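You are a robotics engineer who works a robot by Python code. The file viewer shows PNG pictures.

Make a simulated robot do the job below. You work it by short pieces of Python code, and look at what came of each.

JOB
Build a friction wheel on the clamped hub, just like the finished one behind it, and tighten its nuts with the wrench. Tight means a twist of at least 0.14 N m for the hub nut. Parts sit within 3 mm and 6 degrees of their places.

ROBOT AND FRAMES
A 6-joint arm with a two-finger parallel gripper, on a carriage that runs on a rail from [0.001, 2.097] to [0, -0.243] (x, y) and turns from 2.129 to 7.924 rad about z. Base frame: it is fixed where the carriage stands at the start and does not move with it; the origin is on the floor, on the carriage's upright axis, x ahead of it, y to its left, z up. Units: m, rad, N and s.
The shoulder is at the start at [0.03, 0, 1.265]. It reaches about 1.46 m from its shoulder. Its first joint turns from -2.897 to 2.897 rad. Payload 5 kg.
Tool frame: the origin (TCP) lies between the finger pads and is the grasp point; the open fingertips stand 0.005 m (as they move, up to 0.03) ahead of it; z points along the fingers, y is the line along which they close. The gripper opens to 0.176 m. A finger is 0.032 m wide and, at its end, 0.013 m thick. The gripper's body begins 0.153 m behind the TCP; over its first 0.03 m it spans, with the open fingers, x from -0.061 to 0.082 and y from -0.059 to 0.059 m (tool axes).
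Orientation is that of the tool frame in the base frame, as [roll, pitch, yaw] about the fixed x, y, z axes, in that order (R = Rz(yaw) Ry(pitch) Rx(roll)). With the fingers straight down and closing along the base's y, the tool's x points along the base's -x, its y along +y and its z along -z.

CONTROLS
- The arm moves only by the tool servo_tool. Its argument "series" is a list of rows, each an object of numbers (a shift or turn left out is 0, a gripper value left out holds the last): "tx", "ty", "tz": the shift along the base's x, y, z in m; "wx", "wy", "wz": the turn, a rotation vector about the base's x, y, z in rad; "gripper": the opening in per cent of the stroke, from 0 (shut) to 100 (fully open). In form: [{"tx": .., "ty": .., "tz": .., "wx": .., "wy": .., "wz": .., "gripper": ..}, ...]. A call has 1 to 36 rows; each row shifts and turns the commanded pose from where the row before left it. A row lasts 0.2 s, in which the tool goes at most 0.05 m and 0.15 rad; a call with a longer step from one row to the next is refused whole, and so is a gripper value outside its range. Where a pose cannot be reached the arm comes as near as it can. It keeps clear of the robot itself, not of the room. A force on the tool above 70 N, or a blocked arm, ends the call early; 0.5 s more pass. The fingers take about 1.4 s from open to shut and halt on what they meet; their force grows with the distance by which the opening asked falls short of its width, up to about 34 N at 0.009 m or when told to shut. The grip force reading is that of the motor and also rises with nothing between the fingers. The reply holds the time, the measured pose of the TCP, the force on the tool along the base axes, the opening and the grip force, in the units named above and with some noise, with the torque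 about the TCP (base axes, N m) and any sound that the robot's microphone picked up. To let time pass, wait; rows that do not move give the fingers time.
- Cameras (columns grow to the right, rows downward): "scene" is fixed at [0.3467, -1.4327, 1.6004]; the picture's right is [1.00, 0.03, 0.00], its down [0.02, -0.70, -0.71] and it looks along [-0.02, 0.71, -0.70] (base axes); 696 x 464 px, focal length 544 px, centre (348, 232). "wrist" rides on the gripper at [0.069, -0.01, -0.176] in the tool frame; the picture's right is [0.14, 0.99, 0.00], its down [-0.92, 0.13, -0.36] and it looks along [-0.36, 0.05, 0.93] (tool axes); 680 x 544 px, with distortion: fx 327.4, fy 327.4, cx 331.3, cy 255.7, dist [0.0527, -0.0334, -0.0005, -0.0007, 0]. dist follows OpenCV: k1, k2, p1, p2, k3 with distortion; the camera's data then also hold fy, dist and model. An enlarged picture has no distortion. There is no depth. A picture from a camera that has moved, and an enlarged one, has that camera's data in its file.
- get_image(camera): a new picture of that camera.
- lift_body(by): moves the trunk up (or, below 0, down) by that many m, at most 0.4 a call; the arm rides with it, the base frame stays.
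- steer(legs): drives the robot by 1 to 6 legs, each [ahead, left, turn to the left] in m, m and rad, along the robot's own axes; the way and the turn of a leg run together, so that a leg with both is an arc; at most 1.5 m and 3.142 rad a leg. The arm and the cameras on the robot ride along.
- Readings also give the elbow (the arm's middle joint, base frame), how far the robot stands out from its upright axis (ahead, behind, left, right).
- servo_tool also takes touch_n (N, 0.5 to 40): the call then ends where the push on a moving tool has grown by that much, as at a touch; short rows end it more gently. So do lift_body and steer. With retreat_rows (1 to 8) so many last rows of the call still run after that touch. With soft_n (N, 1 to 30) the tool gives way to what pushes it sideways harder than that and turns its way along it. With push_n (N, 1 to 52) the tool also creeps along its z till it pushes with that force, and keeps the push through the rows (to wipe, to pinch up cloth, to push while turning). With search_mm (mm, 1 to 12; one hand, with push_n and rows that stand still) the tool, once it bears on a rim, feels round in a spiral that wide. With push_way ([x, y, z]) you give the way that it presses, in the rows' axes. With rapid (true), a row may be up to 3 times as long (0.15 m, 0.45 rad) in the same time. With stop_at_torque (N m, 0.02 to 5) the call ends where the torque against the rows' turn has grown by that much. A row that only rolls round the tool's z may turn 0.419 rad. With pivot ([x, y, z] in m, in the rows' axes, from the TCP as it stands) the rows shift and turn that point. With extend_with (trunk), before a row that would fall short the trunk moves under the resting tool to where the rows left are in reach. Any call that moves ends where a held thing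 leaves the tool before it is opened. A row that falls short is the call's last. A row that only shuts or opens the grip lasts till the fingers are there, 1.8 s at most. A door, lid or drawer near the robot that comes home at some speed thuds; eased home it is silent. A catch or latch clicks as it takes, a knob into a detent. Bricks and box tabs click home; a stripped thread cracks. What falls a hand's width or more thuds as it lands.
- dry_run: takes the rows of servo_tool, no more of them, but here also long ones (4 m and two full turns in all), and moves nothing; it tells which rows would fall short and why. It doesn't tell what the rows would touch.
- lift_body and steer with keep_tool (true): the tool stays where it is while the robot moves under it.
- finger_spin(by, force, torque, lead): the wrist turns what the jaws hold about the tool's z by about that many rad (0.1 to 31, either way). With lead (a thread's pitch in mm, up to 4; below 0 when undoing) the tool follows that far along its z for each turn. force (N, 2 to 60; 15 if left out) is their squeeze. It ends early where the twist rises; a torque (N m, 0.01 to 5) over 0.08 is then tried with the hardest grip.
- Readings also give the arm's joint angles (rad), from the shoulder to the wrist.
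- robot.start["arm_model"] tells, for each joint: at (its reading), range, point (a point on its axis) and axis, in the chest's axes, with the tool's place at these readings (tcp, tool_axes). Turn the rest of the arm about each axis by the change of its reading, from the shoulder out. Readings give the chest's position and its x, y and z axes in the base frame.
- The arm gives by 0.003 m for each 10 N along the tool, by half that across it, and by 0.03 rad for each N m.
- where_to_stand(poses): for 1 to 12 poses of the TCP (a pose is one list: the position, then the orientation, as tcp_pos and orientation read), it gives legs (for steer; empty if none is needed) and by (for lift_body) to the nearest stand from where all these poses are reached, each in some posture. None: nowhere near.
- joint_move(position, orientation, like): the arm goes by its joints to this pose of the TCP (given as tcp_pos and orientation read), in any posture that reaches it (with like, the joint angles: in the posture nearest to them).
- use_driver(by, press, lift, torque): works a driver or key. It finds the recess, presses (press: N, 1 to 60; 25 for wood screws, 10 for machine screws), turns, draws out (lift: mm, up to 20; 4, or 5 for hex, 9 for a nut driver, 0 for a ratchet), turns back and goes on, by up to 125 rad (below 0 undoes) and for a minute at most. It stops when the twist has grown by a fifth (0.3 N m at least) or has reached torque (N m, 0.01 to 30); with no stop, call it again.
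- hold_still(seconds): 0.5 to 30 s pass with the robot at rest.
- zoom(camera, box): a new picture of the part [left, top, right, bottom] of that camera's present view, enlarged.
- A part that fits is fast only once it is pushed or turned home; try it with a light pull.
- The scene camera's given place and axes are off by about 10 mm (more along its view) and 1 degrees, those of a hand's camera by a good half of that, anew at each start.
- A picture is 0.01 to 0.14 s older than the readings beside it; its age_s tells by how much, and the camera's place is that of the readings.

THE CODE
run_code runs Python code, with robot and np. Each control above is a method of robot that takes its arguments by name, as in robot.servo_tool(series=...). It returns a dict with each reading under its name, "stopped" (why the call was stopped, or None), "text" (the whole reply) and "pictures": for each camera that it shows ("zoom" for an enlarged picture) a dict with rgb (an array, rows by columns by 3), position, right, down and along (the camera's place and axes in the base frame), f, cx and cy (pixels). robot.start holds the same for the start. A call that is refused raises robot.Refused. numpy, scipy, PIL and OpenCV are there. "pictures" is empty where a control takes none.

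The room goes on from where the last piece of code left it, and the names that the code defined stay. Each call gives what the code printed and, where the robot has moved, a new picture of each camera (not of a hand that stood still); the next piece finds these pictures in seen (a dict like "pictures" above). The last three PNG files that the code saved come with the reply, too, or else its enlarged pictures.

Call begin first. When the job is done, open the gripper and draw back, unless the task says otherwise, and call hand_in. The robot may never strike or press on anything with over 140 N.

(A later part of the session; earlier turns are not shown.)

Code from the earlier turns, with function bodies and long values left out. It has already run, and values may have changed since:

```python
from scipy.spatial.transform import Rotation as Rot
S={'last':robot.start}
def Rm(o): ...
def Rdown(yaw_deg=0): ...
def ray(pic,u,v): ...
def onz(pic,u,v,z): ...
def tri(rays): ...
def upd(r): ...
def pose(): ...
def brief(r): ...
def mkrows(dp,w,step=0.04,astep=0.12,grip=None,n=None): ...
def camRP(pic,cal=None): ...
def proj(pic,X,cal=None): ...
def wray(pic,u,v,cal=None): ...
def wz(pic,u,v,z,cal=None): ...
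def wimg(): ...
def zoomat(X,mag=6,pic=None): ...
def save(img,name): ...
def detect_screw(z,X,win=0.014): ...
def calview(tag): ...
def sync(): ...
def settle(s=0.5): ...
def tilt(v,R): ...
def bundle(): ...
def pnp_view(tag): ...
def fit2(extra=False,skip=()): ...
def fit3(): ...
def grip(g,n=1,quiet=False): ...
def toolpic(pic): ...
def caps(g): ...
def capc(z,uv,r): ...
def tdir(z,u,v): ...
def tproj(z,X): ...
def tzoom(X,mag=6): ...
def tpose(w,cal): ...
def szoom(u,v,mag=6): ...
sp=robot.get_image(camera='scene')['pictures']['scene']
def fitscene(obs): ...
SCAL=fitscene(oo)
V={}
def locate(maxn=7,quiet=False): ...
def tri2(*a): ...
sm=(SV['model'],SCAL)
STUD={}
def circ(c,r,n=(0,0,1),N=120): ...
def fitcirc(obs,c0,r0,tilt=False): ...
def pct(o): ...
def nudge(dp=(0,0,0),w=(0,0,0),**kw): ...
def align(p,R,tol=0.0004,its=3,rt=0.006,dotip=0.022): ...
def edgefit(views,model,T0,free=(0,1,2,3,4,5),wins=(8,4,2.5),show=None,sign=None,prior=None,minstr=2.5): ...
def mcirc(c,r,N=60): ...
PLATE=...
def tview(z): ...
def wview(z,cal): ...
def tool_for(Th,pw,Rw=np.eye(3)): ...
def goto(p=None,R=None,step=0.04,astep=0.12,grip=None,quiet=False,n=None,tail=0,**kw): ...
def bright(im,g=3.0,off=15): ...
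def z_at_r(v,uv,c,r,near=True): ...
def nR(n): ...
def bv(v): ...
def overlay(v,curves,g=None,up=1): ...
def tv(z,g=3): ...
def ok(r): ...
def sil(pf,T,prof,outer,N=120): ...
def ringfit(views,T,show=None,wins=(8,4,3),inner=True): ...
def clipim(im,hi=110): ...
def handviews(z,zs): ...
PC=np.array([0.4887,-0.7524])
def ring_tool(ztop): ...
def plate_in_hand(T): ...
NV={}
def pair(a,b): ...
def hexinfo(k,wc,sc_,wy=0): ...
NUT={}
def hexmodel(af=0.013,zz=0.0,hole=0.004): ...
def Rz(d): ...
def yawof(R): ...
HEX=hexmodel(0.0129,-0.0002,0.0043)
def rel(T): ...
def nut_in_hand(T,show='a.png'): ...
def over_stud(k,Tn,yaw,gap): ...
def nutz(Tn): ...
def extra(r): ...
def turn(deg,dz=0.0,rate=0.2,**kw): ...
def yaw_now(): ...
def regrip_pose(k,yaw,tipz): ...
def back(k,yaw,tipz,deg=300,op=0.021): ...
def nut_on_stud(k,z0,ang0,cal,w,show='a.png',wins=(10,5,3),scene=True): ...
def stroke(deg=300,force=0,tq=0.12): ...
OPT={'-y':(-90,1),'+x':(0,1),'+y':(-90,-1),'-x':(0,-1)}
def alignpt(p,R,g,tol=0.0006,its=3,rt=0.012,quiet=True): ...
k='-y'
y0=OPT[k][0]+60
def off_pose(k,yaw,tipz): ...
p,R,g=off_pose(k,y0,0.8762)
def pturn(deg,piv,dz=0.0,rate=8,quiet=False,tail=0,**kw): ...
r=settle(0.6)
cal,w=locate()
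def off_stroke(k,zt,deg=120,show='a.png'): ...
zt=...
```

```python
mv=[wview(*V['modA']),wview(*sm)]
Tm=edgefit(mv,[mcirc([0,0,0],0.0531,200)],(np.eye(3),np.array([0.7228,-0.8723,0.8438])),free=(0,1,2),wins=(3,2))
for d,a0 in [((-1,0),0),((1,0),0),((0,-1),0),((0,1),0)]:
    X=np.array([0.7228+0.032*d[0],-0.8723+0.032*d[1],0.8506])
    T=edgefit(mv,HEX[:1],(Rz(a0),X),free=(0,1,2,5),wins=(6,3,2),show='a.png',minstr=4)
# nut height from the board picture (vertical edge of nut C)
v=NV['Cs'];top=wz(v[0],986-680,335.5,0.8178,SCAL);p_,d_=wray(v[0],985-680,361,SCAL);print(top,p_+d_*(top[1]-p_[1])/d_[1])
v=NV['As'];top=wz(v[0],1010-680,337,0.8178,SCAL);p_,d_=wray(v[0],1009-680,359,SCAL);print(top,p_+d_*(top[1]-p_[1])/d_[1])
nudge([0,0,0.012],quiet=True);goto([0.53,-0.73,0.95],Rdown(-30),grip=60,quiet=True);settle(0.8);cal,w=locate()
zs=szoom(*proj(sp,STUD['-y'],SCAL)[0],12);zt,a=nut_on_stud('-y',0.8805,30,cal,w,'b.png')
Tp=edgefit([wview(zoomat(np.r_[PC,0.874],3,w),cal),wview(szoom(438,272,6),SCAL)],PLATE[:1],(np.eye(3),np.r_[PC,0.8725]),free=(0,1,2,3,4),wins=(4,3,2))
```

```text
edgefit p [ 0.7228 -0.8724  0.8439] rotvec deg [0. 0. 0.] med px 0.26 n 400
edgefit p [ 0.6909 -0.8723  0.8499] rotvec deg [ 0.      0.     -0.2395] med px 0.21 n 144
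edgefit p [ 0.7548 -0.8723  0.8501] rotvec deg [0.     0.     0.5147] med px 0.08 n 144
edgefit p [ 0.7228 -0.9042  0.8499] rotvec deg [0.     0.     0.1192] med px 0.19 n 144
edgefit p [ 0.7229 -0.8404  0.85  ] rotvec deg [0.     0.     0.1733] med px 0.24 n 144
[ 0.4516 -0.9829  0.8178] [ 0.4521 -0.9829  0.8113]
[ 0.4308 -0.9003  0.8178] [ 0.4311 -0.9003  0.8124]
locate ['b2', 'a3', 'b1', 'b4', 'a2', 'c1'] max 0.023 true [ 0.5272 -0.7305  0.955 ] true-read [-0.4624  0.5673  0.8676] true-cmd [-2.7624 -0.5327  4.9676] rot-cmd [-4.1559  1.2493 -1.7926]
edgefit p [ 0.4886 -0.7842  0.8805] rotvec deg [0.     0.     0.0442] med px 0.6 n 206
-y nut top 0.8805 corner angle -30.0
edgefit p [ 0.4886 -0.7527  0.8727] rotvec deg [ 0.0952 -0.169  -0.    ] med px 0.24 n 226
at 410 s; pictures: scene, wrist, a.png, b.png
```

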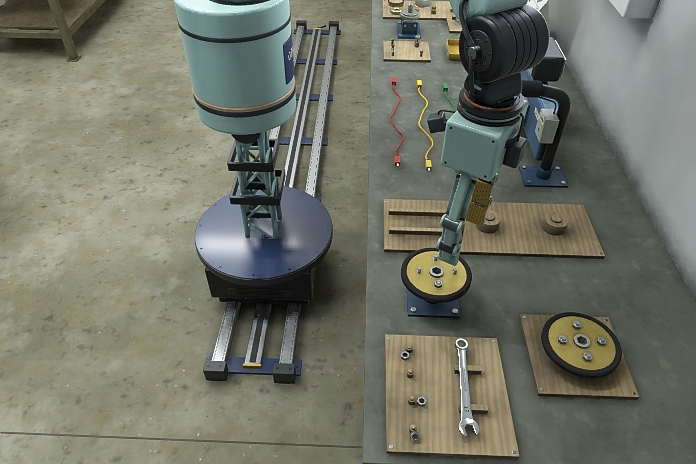

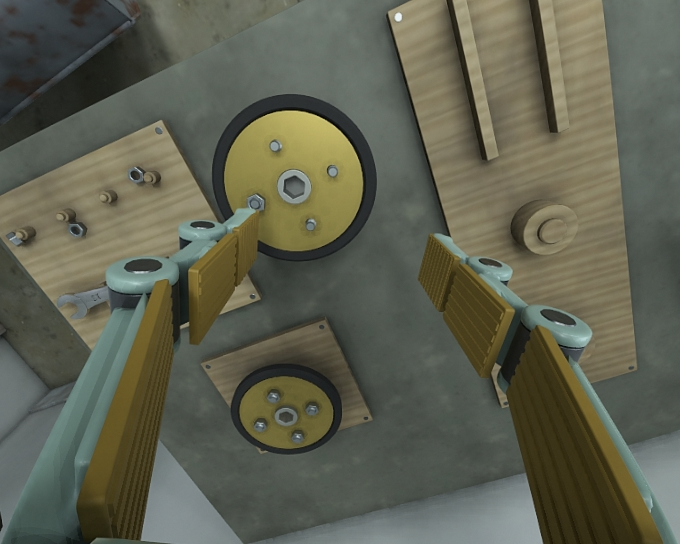

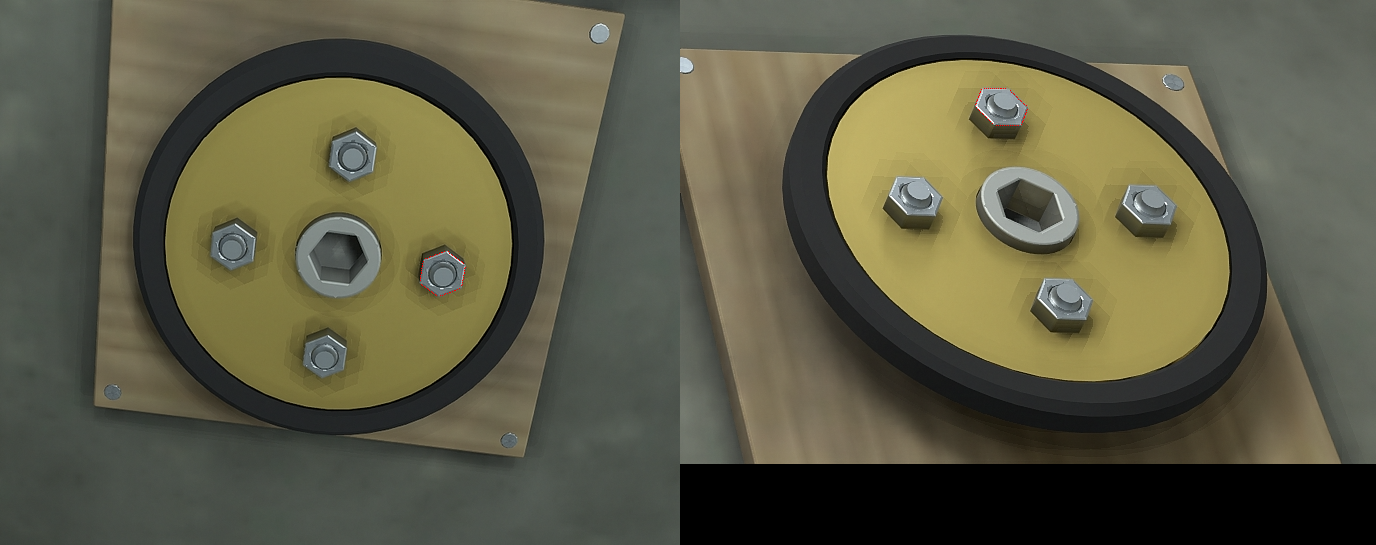

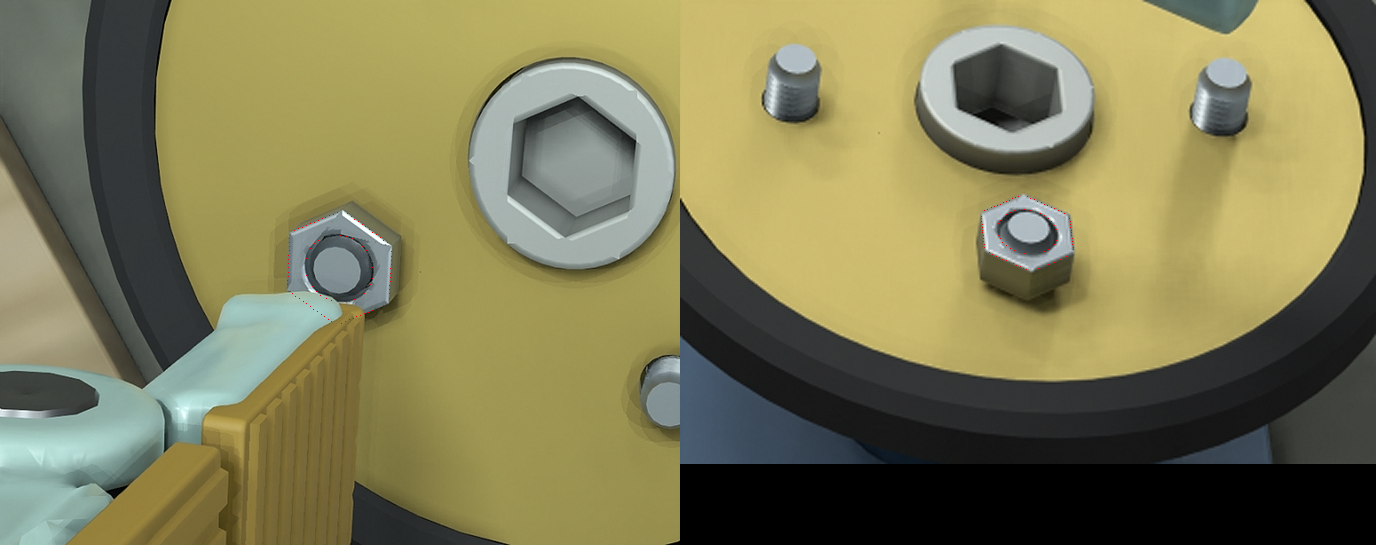

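```python
def tidy():  # bring my record of the commanded pose near the true one
    S['cp']=S['tp'].copy()
def off_enter(k,zt):
    y0=OPT[k][0]+60
    p,R,g=off_pose(k,y0,0.889)
    goto([p[0],p[1],max(p[2],S['cp'][2])],R,grip=pct(0.0185),astep=0.14,quiet=True);goto(p,R,step=0.01,quiet=True)
    cal,w=alignpt(p,R,g)
    p,R,g=off_pose(k,y0,max(0.8741,zt-0.0068));r=nudge(p-S['tp'],step=0.001,touch_n=3)
    if r['stopped']: raise RuntimeError('touch')
    cal,w=alignpt(p,R,g,tol=0.0008,its=2)
    return nut_on_stud(k,zt,y0,cal,w,None,scene=False)
def off_stroke(k,zt,deg=120,show=None):
    y0=OPT[k][0]+60
    p,R,g=off_pose(k,y0,0)
    grip(pct(0.0098),1,True)
    r=pturn(-deg,S['cR']@g,dz=-0.00125*deg/360*(zt>0.881),tail=2)
    good=(not r['stopped']) and 0.0122<r['opening']<0.0137
    grip(pct(0.0185),1,True)
    if r['stopped']: raise RuntimeError(r['stopped'])
    r=pturn(deg,S['cR']@g,quiet=True)
    zt=zt-0.00125*deg/360
    p,R,g=off_pose(k,y0,max(0.8741,zt-0.0068))
    cal,w=alignpt(p,R,g,tol=0.0008,its=2)
    zm,a=nut_on_stud(k,zt,y0,cal,w,show,scene=False)
    return zt,zm,a,good
tidy();zt=0.88048;k='-y';y0=OPT[k][0]+60
off_enter(k,zt)
for i in range(3):
    zt,zm,a,good=off_stroke(k,zt,show='a.png');print('expected',round(zt,5))
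    if not good or abs(zm-zt)>0.0004 or abs((a-y0+30)%60-30)>5: break
```

```text
aligned: err mm [0.21 0.06 0.09] rot mrad [ 2.5 -3.   1.5] its 1
t 417.2 pos [ 0.4971 -0.7896  0.9015] ori [-3.139  0.067  2.616] F [0.5 0.5 0.5] T [ 0.    0.03 -0.02] open 0.0187 gf 0.0 stopped None
aligned: err mm [-0.13 -0.43  0.25] rot mrad [ 1.7 -3.7  1.7] its 0
edgefit p [ 0.4886 -0.7842  0.8806] rotvec deg [0.     0.     0.0276] med px 0.35 n 108
-y nut top 0.8806 corner angle -30.0
t 422.5 pos [ 0.4806 -0.7902  0.9018] ori [-3.139  0.071  0.515] F [ 0.  -4.8 -0.7] T [-0.12 -0.03 -0.02] open 0.0131 gf 10.4 stopped None
aligned: err mm [0.33 0.34 0.7 ] rot mrad [ 6.2 -4.9 -0.2] its 0
edgefit p [ 0.4886 -0.7842  0.8802] rotvec deg [ 0.      0.     -0.6837] med px 0.25 n 108
-y nut top 0.8802 corner angle 29.3
expected 0.88006
t 432.0 pos [ 0.4809 -0.7896  0.9007] ori [-3.14   0.074  0.524] F [-0.6 -3.7 -1.3] T [-0.06 -0.03  0.01] open 0.0133 gf 11.1 stopped None
aligned: err mm [0.42 0.14 0.56] rot mrad [ 5.8 -2.4 -4.6] its 0
edgefit p [ 0.4886 -0.7842  0.8798] rotvec deg [ 0.      0.     -0.6782] med px 0.33 n 107
-y nut top 0.8798 corner angle 29.3
expected 0.87965
t 441.3 pos [ 0.4793 -0.79    0.9004] ori [-3.14   0.074  0.521] F [ 1.  -4.5  0. ] T [-0.05 -0.04 -0.03] open 0.0131 gf 10.6 stopped None
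aligned: err mm [-0.27 -0.13  0.13] rot mrad [ 4.7 -5.2  2.9] its 0
edgefit p [ 0.4886 -0.7842  0.8794] rotvec deg [ 0.      0.     -0.1769] med px 0.26 n 104
-y nut top 0.8794 corner angle 29.8
expected 0.87923
at 447 s; pictures: scene, wrist, a.png
```

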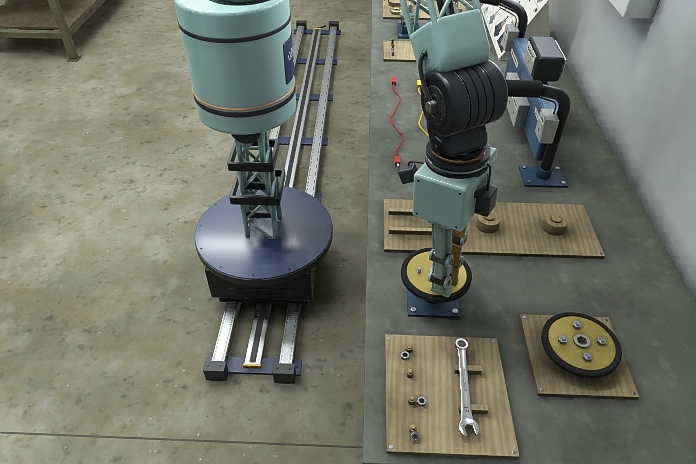

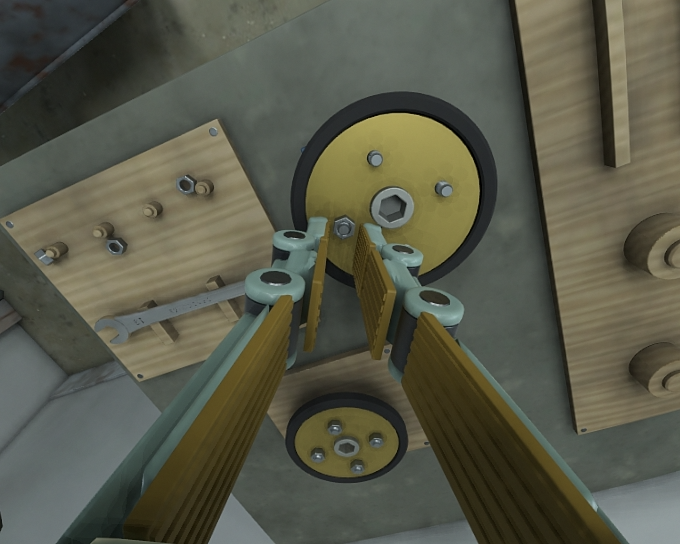

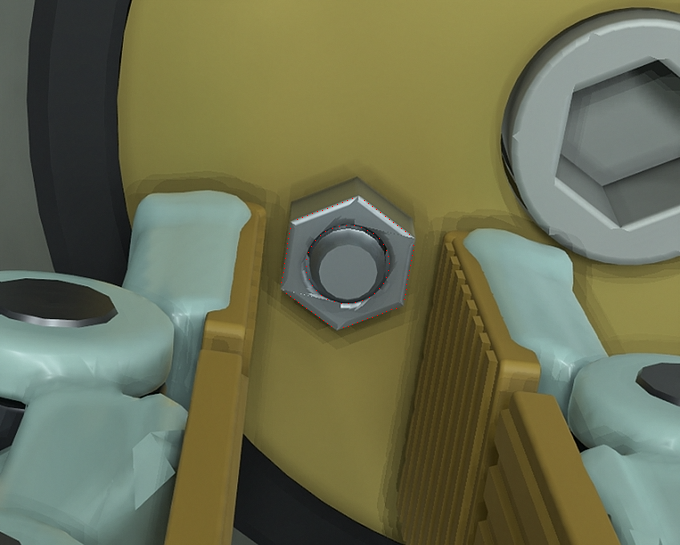

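```python
NUTZ={'-y':0.8793};NUTA={'-y':30}
def off_leave():
    r=nudge([0,0,0.012],step=0.003,touch_n=4,quiet=True);assert not r['stopped']
    nudge([0,0,0.025],step=0.02,quiet=True)
def hover_nut(c,yaw,gx=0.0,op=0.021):
    R=Rdown(yaw);g=np.array([gx,0.0005,0.0223]);p=np.r_[c[:2],0.818]-R@g
    goto([p[0],p[1],max(S['cp'][2],0.86)],R,grip=pct(op),step=0.03,astep=0.14,quiet=True)
    goto(p+[0,0,0.018],R,step=0.015,quiet=True)
    cal,w=alignpt(p+[0,0,0.018],R,g,tol=0.0006,rt=0.007);tidy()
    T=edgefit([wview(zoomat(np.r_[c[:2],0.818],6,w),cal)],HEX,(Rz(yaw),np.r_[c[:2],0.818]),free=(0,1,5),wins=(14,6,3),show='a.png',minstr=4)
    return T,g
def take_nut(T,yaw,g,show='b.png'):
    R=Rdown(yaw);p=T[1]-R@g
    r=nudge(p-S['tp'],step=0.0015,touch_n=3);assert not r['stopped']
    cal,w=alignpt(p,R,g,tol=0.0006,its=2,rt=0.02)
    Tn=rel(T);print('nut in tool',Tn[1])
    r=grip(pct(0.016),1,True);r=grip(0,2);assert 0.0122<r['opening']<0.0135
    r=nudge([0,0,0.005],step=0.002,tail=2)
    Tn=nut_in_hand((Rdown(0),np.array([Tn[1][0],0.0005,Tn[1][2]])),show)
    return Tn
off_leave()
c,_,ang,_=NUT['C']
T,g=hover_nut(c,ang,0.007,0.020)
Tn=take_nut(T,ang,g)
```

```text
aligned: err mm [-0.24 -0.03 -0.03] rot mrad [3.2 2.4 1.1] its 2
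edgefit p [ 0.4544 -0.9761  0.818 ] rotvec deg [ 0.      0.     -0.1499] med px 0.36 n 108
t 459.4 pos [ 0.462  -0.9765  0.8383] ori [-3.136  0.002 -2.971] F [ 0.8  0.2 -0.9] T [0.06 0.   0.01] open 0.0199 gf 0.0 stopped None
aligned: err mm [-0.05 -0.25  0.58] rot mrad [2.9 2.3 1. ] its 0
nut in tool [0.0071 0.0003 0.0217]
t 462.0 pos [ 0.462  -0.9765  0.8384] ori [-3.136  0.002 -2.971] F [-1.1  0.2 -0.2] T [ 0.02 -0.02  0.  ] open 0.0129 gf 33.7 stopped None
t 463.2 pos [ 0.4613 -0.9767  0.8434] ori [-3.136  0.002 -2.971] F [0.4 0.4 0.1] T [ 0.   -0.02  0.  ] open 0.0129 gf 33.5 stopped None
edgefit p [0.0071 0.0006 0.0217] rotvec deg [0.     0.     0.8355] med px 0.65 n 80
at 463 s; pictures: scene, wrist, a.png, b.png
```

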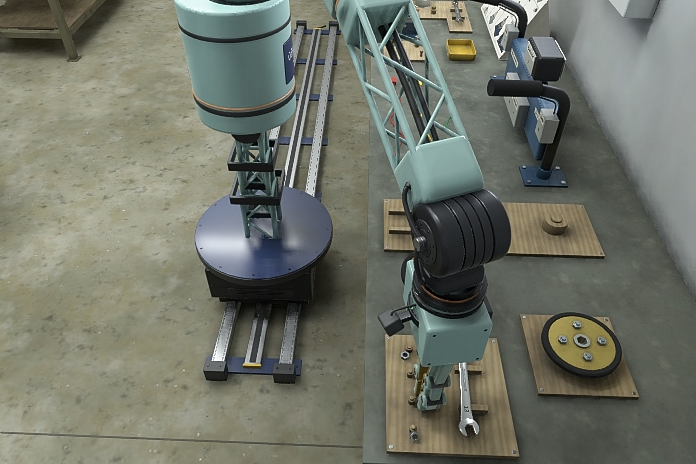

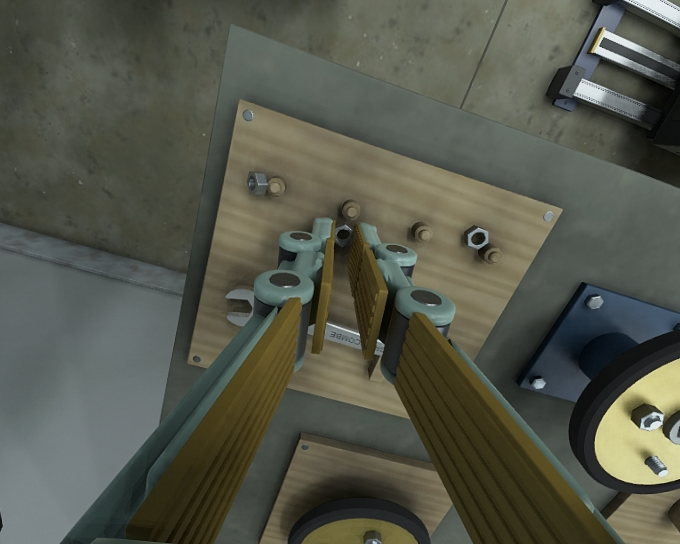

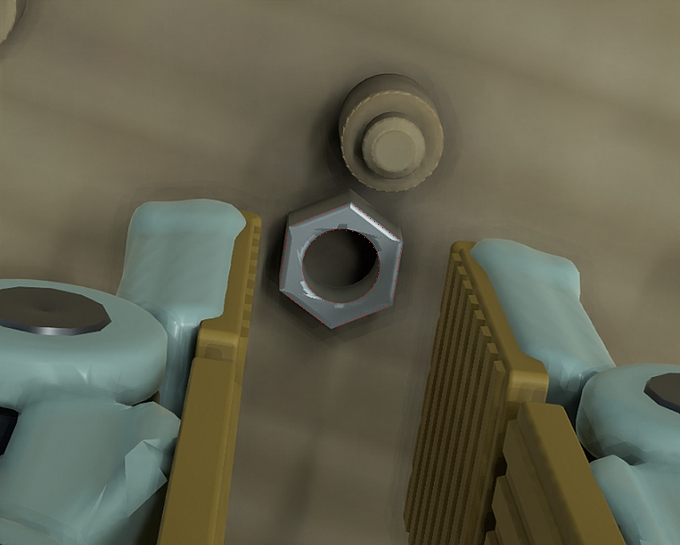

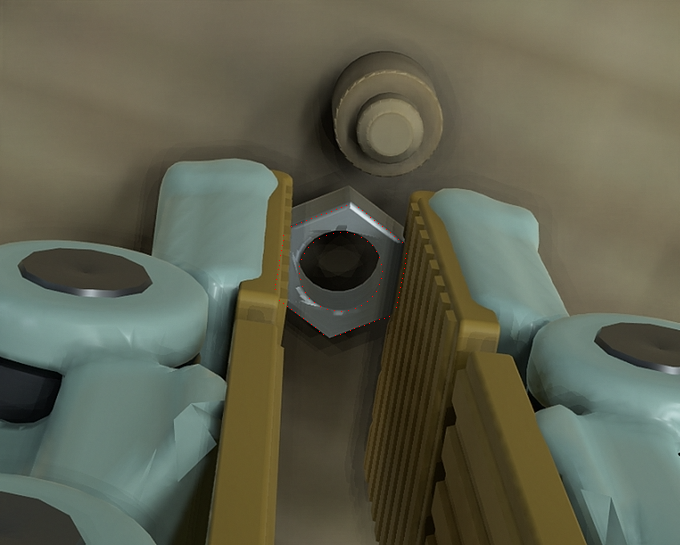

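```python
FREE=np.array([0.477,-0.905,0.818])
def set_down(Tn,yaw=0):
    R=Rdown(yaw);p=FREE-R@Tn[1]
    nudge([0,0,0.016],step=0.005,quiet=True)
    goto([p[0],p[1],S['cp'][2]],R,step=0.015,quiet=True)
    goto(p+[0,0,0.004],R,step=0.005,quiet=True)
    r=nudge([0,0,-0.008],step=0.0007,touch_n=3)
    r=grip(pct(0.021),2);cal,w=locate();tidy()
    c=S['tp']+S['tR']@Tn[1];print('nut at',c);nudge([0,0,0.012],step=0.004,quiet=True)
    return c
c=set_down(Tn)
T,g=hover_nut(c,0,0.0002)
yaw=yawof(T[0]);print(yaw)
Tn=take_nut(T,0,g)
```

```text
t 468.8 pos [ 0.4834 -0.9069  0.8397] ori [-3.139 -0.002 -3.141] F [-0.2 -0.7  0.2] T [ 0.   -0.01  0.02] open 0.0129 gf 33.3 stopped stopped in row 7: the force on the tool changed by as much as was asked; the commanded pose now lies on the row's line, as far along as the tool got
t 469.9 pos [ 0.4833 -0.9069  0.8397] ori [-3.139 -0.002 -3.141] F [-0.5  0.1 -0.4] T [-0.01 -0.01  0.  ] open 0.0212 gf 0.0 stopped None
locate ['a3', 'a2', 'b1', 'a1'] max 0.012 true [ 0.4834 -0.9057  0.8398] true-read [0.1061 1.2315 0.0503] true-cmd [-0.6919 -0.083   0.0503] rot-cmd [-3.4122 -0.1785  0.2792]
nut at [ 0.4763 -0.9052  0.818 ]
aligned: err mm [-0.06 -0.12 -0.43] rot mrad [ 3.7  0.3 -0.3] its 0
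edgefit p [ 0.4763 -0.9053  0.818 ] rotvec deg [0.     0.     0.0969] med px 0.31 n 108
0.09694027061936931
t 476.1 pos [ 0.476  -0.9064  0.8388] ori [-3.139 -0.002 -3.141] F [0.1 1.  0.1] T [-0.02 -0.02  0.  ] open 0.0212 gf 0.1 stopped None
aligned: err mm [-0.03 -0.13 -0.33] rot mrad [ 3.8  0.2 -0.3] its 1
nut in tool [0.0002 0.0004 0.0226]
t 479.7 pos [ 0.4772 -0.9065  0.8394] ori [-3.139 -0.002 -3.141] F [-1.2  0.2 -0.2] T [-0.03 -0.01  0.  ] open 0.0129 gf 33.2 stopped None
t 480.8 pos [ 0.477  -0.9068  0.8441] ori [-3.139 -0.002 -3.141] F [ 0.7  0.6 -0.9] T [-0.01  0.01  0.02] open 0.0129 gf 33.3 stopped None
edgefit p [0.0002 0.0005 0.0226] rotvec deg [0.     0.     0.6687] med px 0.47 n 83
at 481 s; pictures: scene, wrist, a.png, b.png
```

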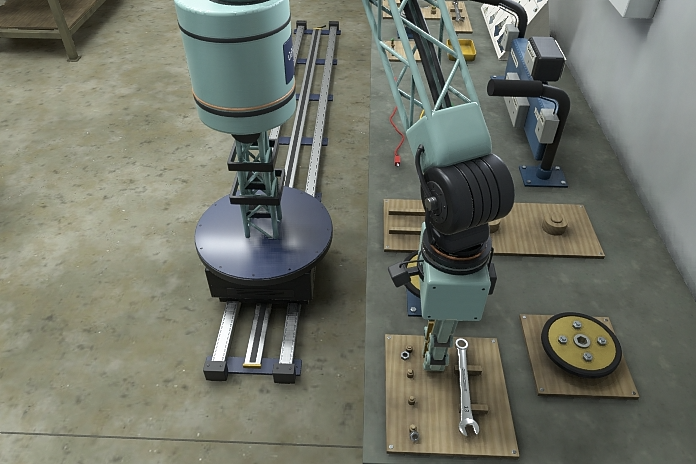

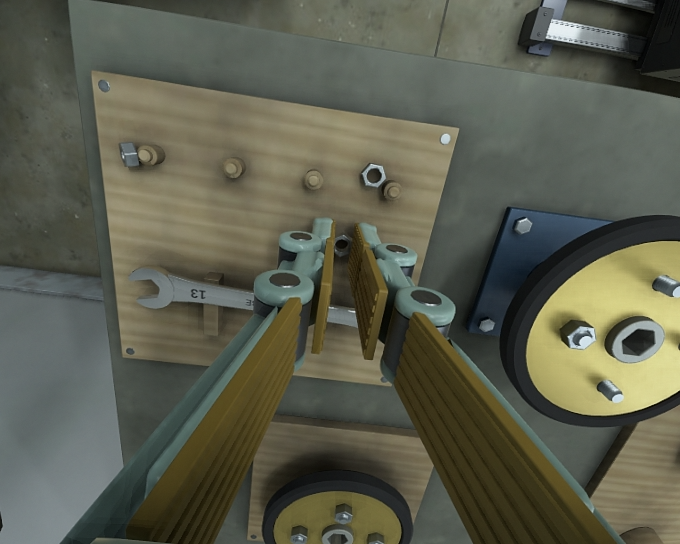

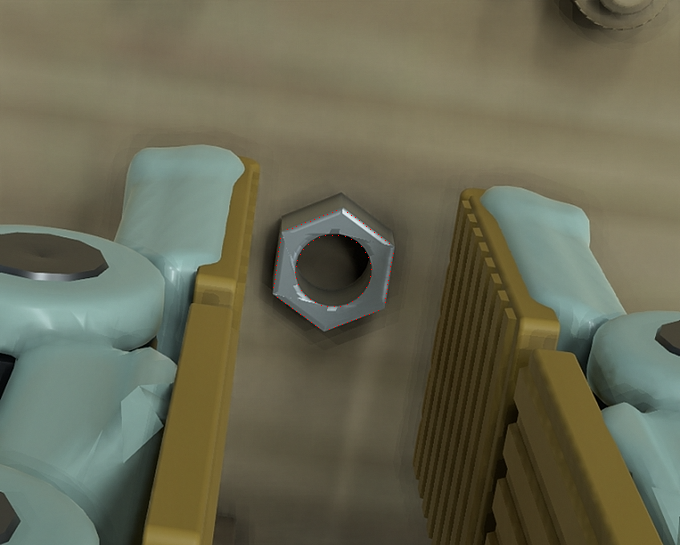

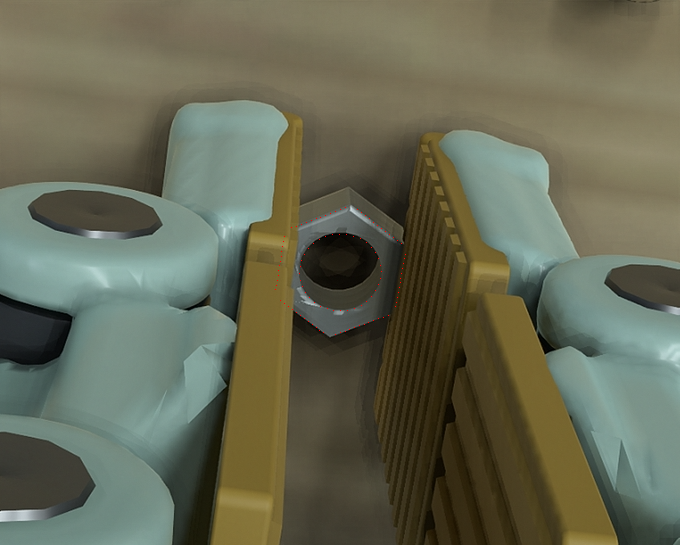

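```python
def onto_stud(k,Tn,yaw):
    r=nudge([0,0,0.085],step=0.015,quiet=True);assert ok(r)
    p,R=over_stud(k,Tn,yaw,0.002);g=Tn[1]+[0,0,0.0068]
    r=goto([p[0],p[1],0.93],R,step=0.02,astep=0.1,quiet=True);assert ok(r)
    r=goto(p+[0,0,0.001],R,step=0.004,touch_n=4,quiet=True);assert ok(r)
    cal,w=alignpt(p,R,g,tol=0.00045,its=4,rt=0.008)
    r=nudge([0,0,-0.007],step=0.0005,touch_n=3);r=settle(1.0);brief(r);cal,w=locate()
    print('nut bottom',nutz(Tn),'stud',STUD[k]);nut_in_hand(Tn,'a.png')
    return nutz(Tn)[2]
def start_thread(k,Tn,deg):
    for i in range(2):
        r=turn(-deg/2,push_n=3,stop_at_torque=0.15);r=settle(0.7);cal,w=locate(quiet=True);print('nut bottom',nutz(Tn))
    z0=S['tp'][2]
    r=nudge([0,0,0.002],n=2,quiet=True);r=settle(1.0);brief(r);cal,w=locate(quiet=True);print('rise under pull mm',(S['tp'][2]-z0)*1000)
    nut_in_hand(Tn,'b.png')
    r=nudge([0,0,-0.001],n=1,quiet=True)
    return nutz(Tn)[2]+0.0068
k='+y'
zb=onto_stud(k,Tn,90)
if zb<0.8792: zt=start_thread(k,Tn,300)
```

```text
aligned: err mm [ 0.25 -0.42 -0.29] rot mrad [-2.  -1.4 -4.4] its 3
t 494.4 pos [ 0.4874 -0.7198  0.9066] ori [ 3.139  0.001 -1.566] F [-0.5 -0.5 -0.6] T [-0.03 -0.04  0.  ] open 0.0129 gf 33.6 stopped stopped in row 11: the force on the tool changed by as much as was asked; the commanded pose now lies on the row's line, as far along as the tool got
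t 495.4 pos [ 0.4874 -0.7198  0.9066] ori [ 3.139  0.001 -1.566] F [ 0.3  0.7 -0.1] T [-0.01 -0.01  0.02] open 0.0129 gf 33.5 stopped None
locate ['c2', 'a2', 'b2'] max 0.005 true [ 0.4893 -0.7201  0.9077] true-read [ 1.8712 -0.3086  1.1105] true-cmd [0.7337 0.3845 1.1105] rot-cmd [-2.3275 -5.1428  4.5411]
nut bottom [ 0.4887 -0.7203  0.8783] stud [ 0.4887 -0.7204  0.8814]
edgefit p [0.0003 0.0005 0.0226] rotvec deg [ 0.      0.     -2.5638] med px 0.5 n 82
t 498.8 pos [ 0.4875 -0.7203  0.9061] ori [3.141 0.002 2.089] F [-0.2  0.4  2.3] T [ 0.03 -0.03 -0.03] open 0.0129 gf 33.7 stopped None
   | ["joints allow a turn about the tool's z of: [2.967, -2.967]"]
nut bottom [ 0.4888 -0.7205  0.8777]
t 502.7 pos [ 0.4883 -0.7213  0.906 ] ori [ 3.141  0.003 -0.525] F [-0.8 -0.8  2.8] T [0. 0. 0.] open 0.0129 gf 33.7 stopped None
   | ["joints allow a turn about the tool's z of: [0.349, -5.585]"]
nut bottom [ 0.4886 -0.7206  0.8771]
t 505.0 pos [ 0.4884 -0.7213  0.906 ] ori [ 3.139  0.004 -0.527] F [-2.6 -1.3 -2.7] T [-0.03  0.02  0.01] open 0.0129 gf 33.9 stopped None
rise under pull mm 0.021710274948461006
edgefit p [-0.0001  0.      0.0226] rotvec deg [ 0.      0.     -0.8724] med px 0.28 n 67
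at 505 s; pictures: scene, wrist, a.png, b.png
```

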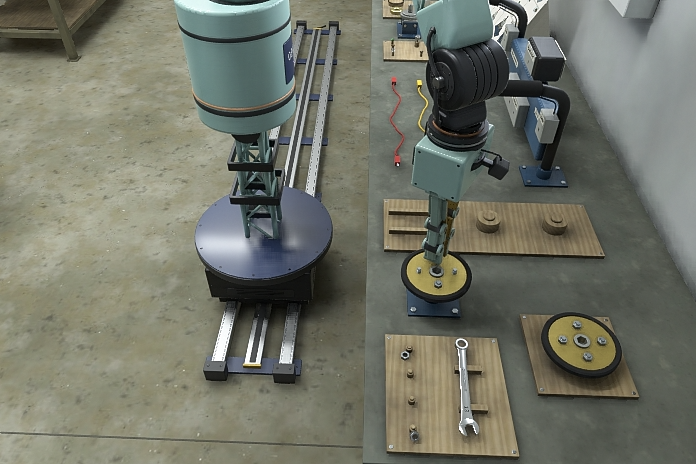

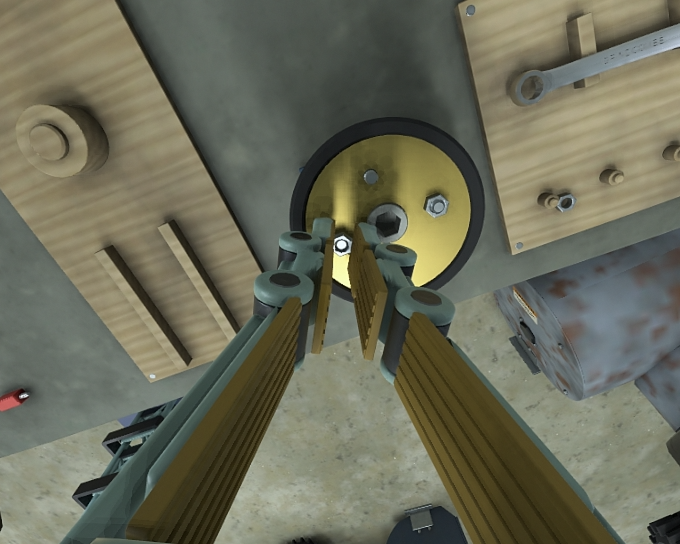

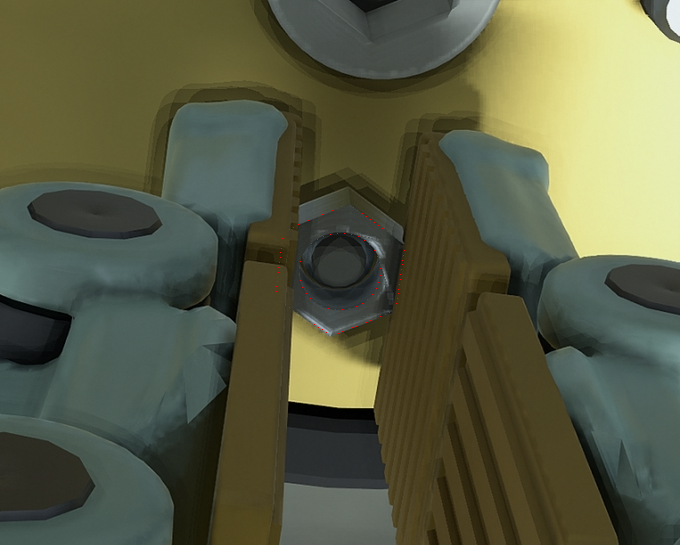

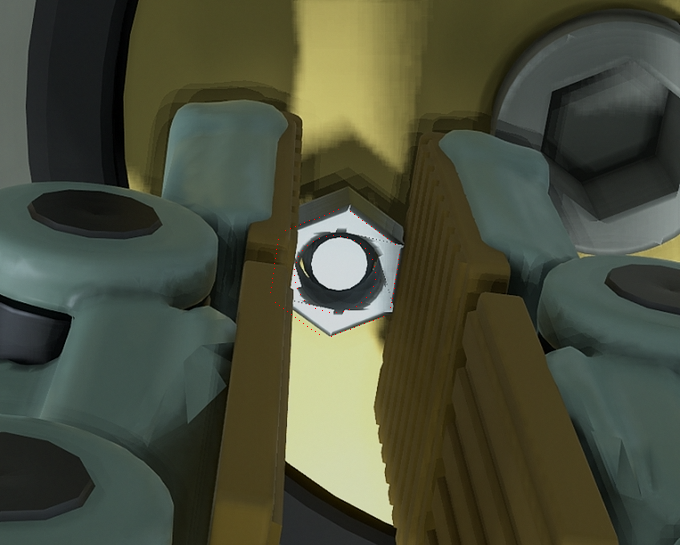

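```python
def run_down(k,zt,nmax=12,target=0.8795):
    y0=OPT[k][0]+60
    for i in range(nmax):
        if zt<target: break
        zt,zm,a,good=off_stroke(k,zt,show='a.png');print('expected',round(zt,5))
        if not good or abs(zm-zt)>0.00045 or abs((a-y0+30)%60-30)>6: print('CHECK');break
    return zt
def to_off(k,zt):
    grip(pct(0.021),2,True);r=nudge([0,0,0.012],step=0.004,touch_n=4,quiet=True);assert not r['stopped']
    settle(0.5);locate(quiet=True);tidy()
    y0=OPT[k][0]+60;p,R,g=off_pose(k,y0,0.889)
    cur=yaw_now();d=(y0-cur)
    if cur>110: d+=360
    print('yaw',cur,'turn',d)
    turn(d,rate=0.35)
    return off_enter(k,zt)
zm,a=to_off(k,0.884)
zt=run_down(k,zm,6)
```

```text
yaw 149.85465729356847 turn 180.14534270643153
t 510.6 pos [ 0.4887 -0.7209  0.9173] ori [3.137 0.    2.629] F [0.2 0.4 0.4] T [ 0.02 -0.05  0.02] open 0.0213 gf 0.1 stopped None
   | ["joints allow a turn about the tool's z of: [3.491, -2.443]"]
aligned: err mm [-0.32  0.35  0.17] rot mrad [ 0.5  0.3 -5.9] its 1
t 516.3 pos [ 0.4796 -0.7155  0.9044] ori [ 3.141 -0.07   2.625] F [-0.4  0.5 -0.1] T [ 0.03 -0.01 -0.02] open 0.018 gf 0.1 stopped None
aligned: err mm [-0.25  0.2   0.72] rot mrad [ 0.5  0.3 -6. ] its 0
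edgefit p [ 0.4887 -0.7204  0.8842] rotvec deg [ 0.      0.     -0.0867] med px 0.4 n 104
+y nut top 0.8842 corner angle 29.9
t 521.2 pos [ 0.4976 -0.7154  0.9037] ori [ 3.142 -0.067  0.52 ] F [-3.1 -2.1  0.9] T [-0.06 -0.01 -0.02] open 0.0132 gf 9.0 stopped None
aligned: err mm [-0.09 -0.2   0.23] rot mrad [ 3.7 -2.9 -2.5] its 0
edgefit p [ 0.4887 -0.7204  0.8837] rotvec deg [0.     0.     0.1712] med px 0.46 n 105
+y nut top 0.8837 corner angle -29.8
expected 0.88377
t 530.9 pos [ 0.4957 -0.7167  0.9039] ori [ 3.139 -0.062  0.524] F [-1.8 -2.3  0.8] T [-0.09  0.06  0.06] open 0.0131 gf 10.6 stopped None
aligned: err mm [-0.02  0.1  -0.12] rot mrad [-2.3  1.9 -2.4] its 0
edgefit p [ 0.4887 -0.7204  0.8833] rotvec deg [0.     0.     0.4042] med px 0.4 n 105
+y nut top 0.8833 corner angle -29.6
expected 0.88335
t 540.0 pos [ 0.4977 -0.7154  0.9043] ori [ 3.136 -0.065  0.524] F [-1.5 -1.2 -0.4] T [-0.02  0.09  0.  ] open 0.0134 gf 11.1 stopped None
aligned: err mm [-0.64  0.08 -0.51] rot mrad [ 2.6 -2.2 -7.6] its 0
edgefit p [ 0.4887 -0.7204  0.8829] rotvec deg [ 0.      0.     -0.2596] med px 0.3 n 105
+y nut top 0.8829 corner angle 29.7
expected 0.88294
t 549.3 pos [ 0.4977 -0.7168  0.9038] ori [-3.139 -0.061  0.522] F [-2.3 -2.4  0.3] T [-0.04  0.09  0.  ] open 0.0131 gf 10.8 stopped None
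aligned: err mm [ 0.27 -0.08  0.54] rot mrad [-2.5 -1.5 -1.5] its 2
edgefit p [ 0.4887 -0.7204  0.8824] rotvec deg [0.     0.     0.3299] med px 0.34 n 108
+y nut top 0.8824 corner angle -29.7
expected 0.88252
t 561.0 pos [ 0.4982 -0.716   0.9029] ori [ 3.139 -0.073  0.529] F [ 1.5 -1.6  0. ] T [ 0.09 -0.3   0.07] open 0.0134 gf 10.5 stopped None
aligned: err mm [ 0.45  0.66 -0.67] rot mrad [ 2.3 -3.1 -4.9] its 0
edgefit p [ 0.4887 -0.7204  0.8821] rotvec deg [0.    0.    0.426] med px 0.27 n 108
+y nut top 0.8821 corner angle -29.6
expected 0.8821
t 570.3 pos [ 0.4972 -0.7156  0.9028] ori [ 3.138 -0.068  0.525] F [ 1.2 -2.4 -0.2] T [-0.07 -0.05  0.03] open 0.0134 gf 10.2 stopped None
aligned: err mm [-0.21 -0.18 -0.47] rot mrad [-1.4  2.4 -1.5] its 0
edgefit p [ 0.4887 -0.7204  0.8817] rotvec deg [ 0.      0.     -0.4033] med px 0.39 n 105
+y nut top 0.8817 corner angle 29.6
expected 0.88169
at 575 s; pictures: scene, wrist, a.png
```

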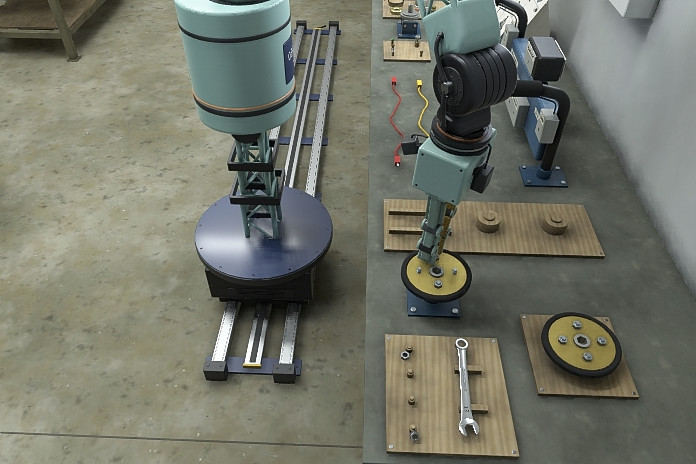

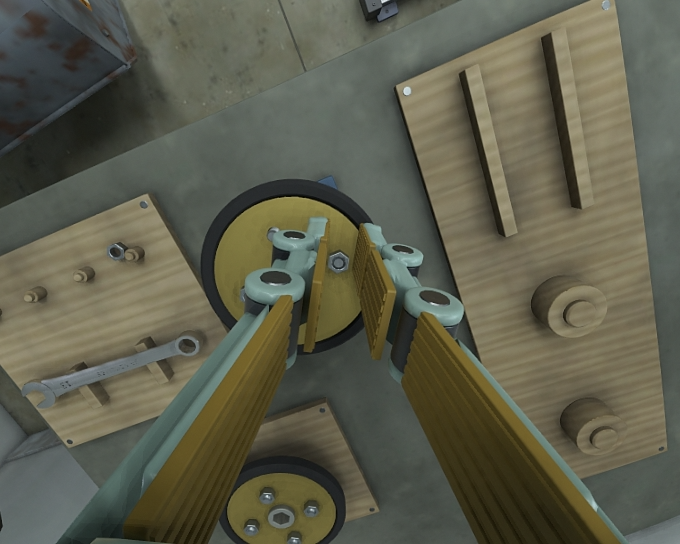

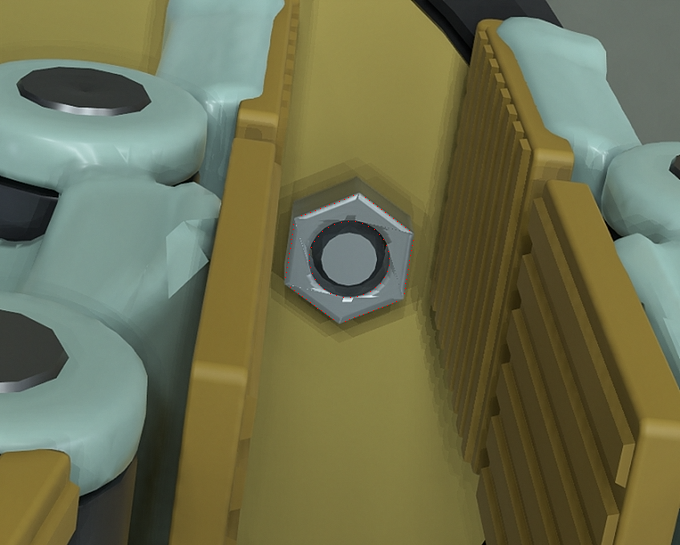

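```python
zt=run_down(k,zt,6);NUTZ[k]=zt
off_leave()
c,_,ang,_=NUT['A']
T,g=hover_nut(c,ang,-0.0122,0.0195)
save(szoom(*proj(sp,c,SCAL)[0],8)['rgb'],'b.png')
```

```text
t 579.3 pos [ 0.496  -0.7162  0.9027] ori [ 3.134 -0.073  0.527] F [ 2.2 -1.8  0. ] T [-0.02 -0.02  0.03] open 0.0133 gf 10.7 stopped None
aligned: err mm [ 0.15 -0.15  0.1 ] rot mrad [ 4.6  1.4 -1.6] its 2
edgefit p [ 0.4887 -0.7204  0.8811] rotvec deg [0.    0.    0.554] med px 0.27 n 108
+y nut top 0.8811 corner angle -29.4
expected 0.88127
t 590.7 pos [ 0.4977 -0.7158  0.9004] ori [ 3.137 -0.068  0.526] F [ 0.3 -0.8 -0.2] T [-0.01  0.02 -0.01] open 0.0133 gf 11.1 stopped None
aligned: err mm [0.35 0.53 0.24] rot mrad [-0.7  3.9 -6.3] its 0
edgefit p [ 0.4887 -0.7204  0.8808] rotvec deg [0.     0.     0.4813] med px 0.28 n 108
+y nut top 0.8808 corner angle -29.5
expected 0.88085
t 600.0 pos [ 0.4979 -0.7159  0.9012] ori [ 3.14  -0.07   0.526] F [ 0.7 -1.3  0.6] T [-0.04 -0.1   0.01] open 0.0133 gf 11.2 stopped None
aligned: err mm [-0.03 -0.1  -0.09] rot mrad [-1.8  4.9 -1.8] its 0
edgefit p [ 0.4887 -0.7204  0.8803] rotvec deg [ 0.     0.    -0.008] med px 0.22 n 108
+y nut top 0.8803 corner angle 30.0
expected 0.88044
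t 609.4 pos [ 0.4966 -0.7171  0.902 ] ori [ 3.139 -0.066  0.528] F [ 0.1 -1.5 -0.3] T [-0.05 -0.04 -0.01] open 0.0131 gf 10.8 stopped None
aligned: err mm [-0.24 -0.57  0.24] rot mrad [ 0.9  1.8 -6.8] its 0
edgefit p [ 0.4887 -0.7204  0.88  ] rotvec deg [0.     0.     0.3983] med px 0.26 n 106
+y nut top 0.88 corner angle -29.6
expected 0.88002
t 618.7 pos [ 0.4965 -0.7153  0.9008] ori [ 3.129 -0.076  0.526] F [ 1.  -2.8  0. ] T [-0.05 -0.12  0.  ] open 0.013 gf 10.8 stopped None
aligned: err mm [ 0.01 -0.36  0.21] rot mrad [-2.2  0.5 -3.3] its 0
edgefit p [ 0.4887 -0.7204  0.8796] rotvec deg [0.     0.     0.1281] med px 0.24 n 107
+y nut top 0.8796 corner angle -29.9
expected 0.8796
t 628.4 pos [ 0.4975 -0.7157  0.9013] ori [-3.141 -0.066  0.53 ] F [-0.4 -0.7 -1.8] T [-0.06  0.26  0.  ] open 0.013 gf 10.6 stopped None
aligned: err mm [ 0.6   0.56 -0.03] rot mrad [ 3.9  3.  -2.3] its 0
edgefit p [ 0.4887 -0.7204  0.8792] rotvec deg [0.     0.     0.1617] med px 0.28 n 108
+y nut top 0.8792 corner angle -29.8
expected 0.87919
aligned: err mm [-0.03 -0.03 -0.33] rot mrad [-1.1 -0.3 -1.1] its 1
edgefit p [ 0.4315 -0.8924  0.818 ] rotvec deg [ 0.      0.     -0.2064] med px 0.37 n 108
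at 641 s; pictures: scene, wrist, a.png, b.png
```

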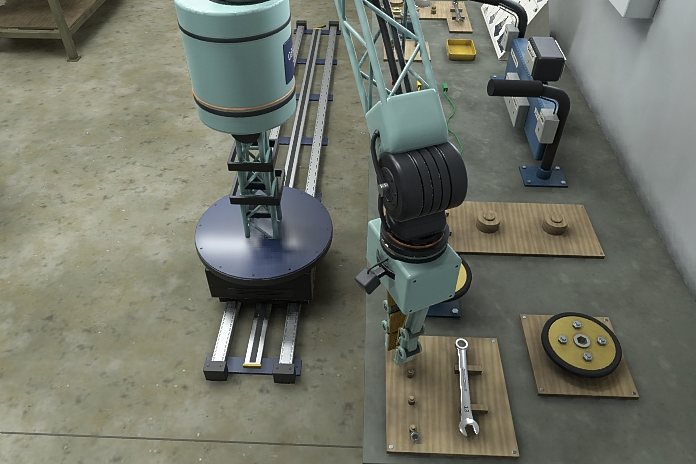

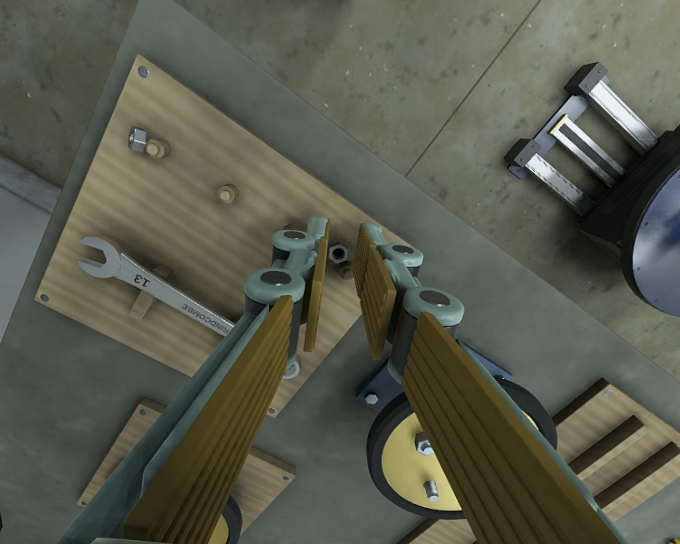

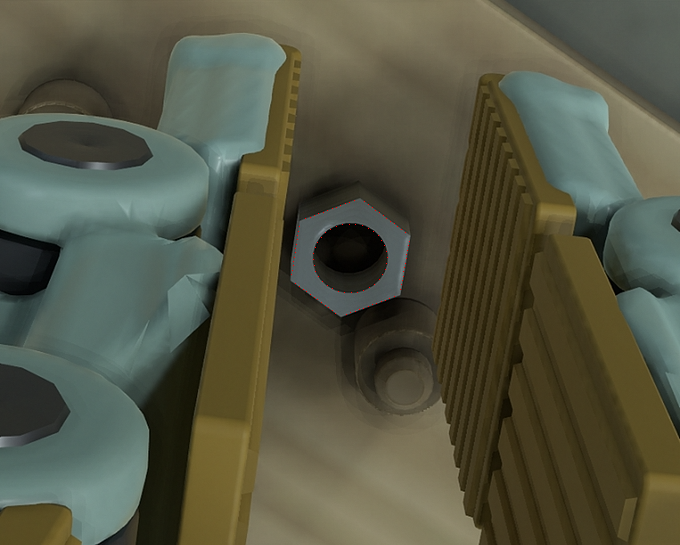

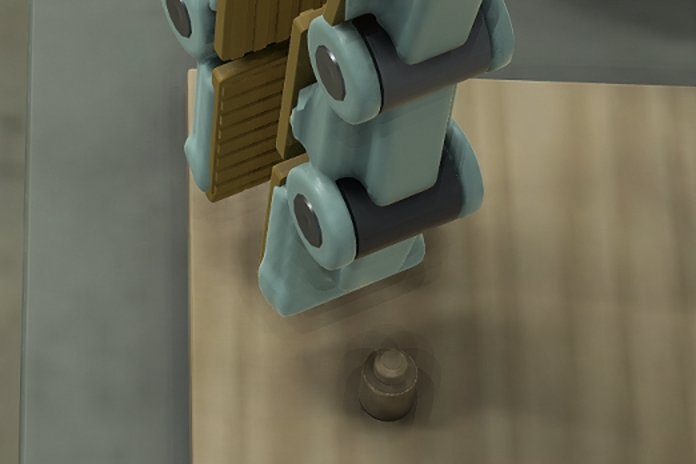

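```python
Tn=take_nut(T,ang,g)
c=set_down(Tn)
T,g=hover_nut(c,0,0.0002)
yaw=yawof(T[0]);print(yaw)
Tn=take_nut(T,0,g,'c.png')
```

```text
t 644.0 pos [ 0.4207 -0.8989  0.8382] ori [-3.142 -0.001 -2.674] F [-0.7  0.4  0.2] T [0.03 0.01 0.01] open 0.0189 gf 0.1 stopped None
aligned: err mm [ 0.06 -0.29 -0.56] rot mrad [-1.2 -0.1 -1.1] its 1
nut in tool [-0.0121  0.0002  0.0229]
t 647.4 pos [ 0.4199 -0.8982  0.8398] ori [-3.142 -0.001 -2.674] F [-0.3  0.3 -0.2] T [0.   0.01 0.  ] open 0.0127 gf 33.5 stopped None
t 648.5 pos [ 0.4215 -0.8981  0.8446] ori [-3.142 -0.001 -2.674] F [-0.8  0.6 -0.1] T [ 0.02  0.   -0.01] open 0.0127 gf 33.6 stopped None
edgefit p [-0.0121  0.0005  0.0229] rotvec deg [0.     0.     0.2504] med px 0.44 n 82
t 654.6 pos [ 0.4645 -0.907   0.8396] ori [ 3.139  0.005 -3.135] F [-0.2 -0.1 -0.2] T [ 0.   -0.02 -0.01] open 0.0127 gf 33.8 stopped stopped in row 10: the force on the tool changed by as much as was asked; the commanded pose now lies on the row's line, as far along as the tool got
t 655.6 pos [ 0.4645 -0.907   0.8396] ori [ 3.139  0.005 -3.135] F [ 0.6 -0.2  1.1] T [-0.04  0.    0.01] open 0.0213 gf 0.0 stopped None
locate ['a2', 'a3', 'b1', 'b2', 'a1'] max 0.015 true [ 0.4645 -0.9065  0.841 ] true-read [0.0266 0.4744 1.3757] true-cmd [-0.3891 -1.002   1.3757] rot-cmd [ 2.2105 -3.3149  4.3004]
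nut at [ 0.4767 -0.9059  0.8182]
aligned: err mm [-0.34 -0.35  0.27] rot mrad [-2.1  3.7 -4.2] its 0
edgefit p [ 0.4768 -0.906   0.818 ] rotvec deg [ 0.      0.     -0.1716] med px 0.18 n 108
-0.17162773067398396
t 661.1 pos [ 0.4772 -0.9062  0.8388] ori [ 3.139  0.003 -3.135] F [-1.3 -0.5 -0.4] T [ 0.03  0.   -0.02] open 0.0213 gf 0.1 stopped None
aligned: err mm [-0.13  0.13  0.05] rot mrad [-1.9  3.5 -4.3] its 1
nut in tool [0.0003 0.0006 0.0223]
t 664.4 pos [ 0.4775 -0.9077  0.8401] ori [ 3.139  0.005 -3.135] F [ 0.2  0.1 -0.6] T [ 0.    0.   -0.01] open 0.0129 gf 33.7 stopped None
t 665.5 pos [ 0.4775 -0.9067  0.8439] ori [ 3.139  0.005 -3.135] F [0.7 0.4 0. ] T [ 0.02 -0.01 -0.02] open 0.0129 gf 33.0 stopped None
edgefit p [0.0002 0.0006 0.0223] rotvec deg [0.    0.    0.996] med px 0.56 n 83
at 666 s; pictures: scene, wrist, b.png, a.png, c.png
```

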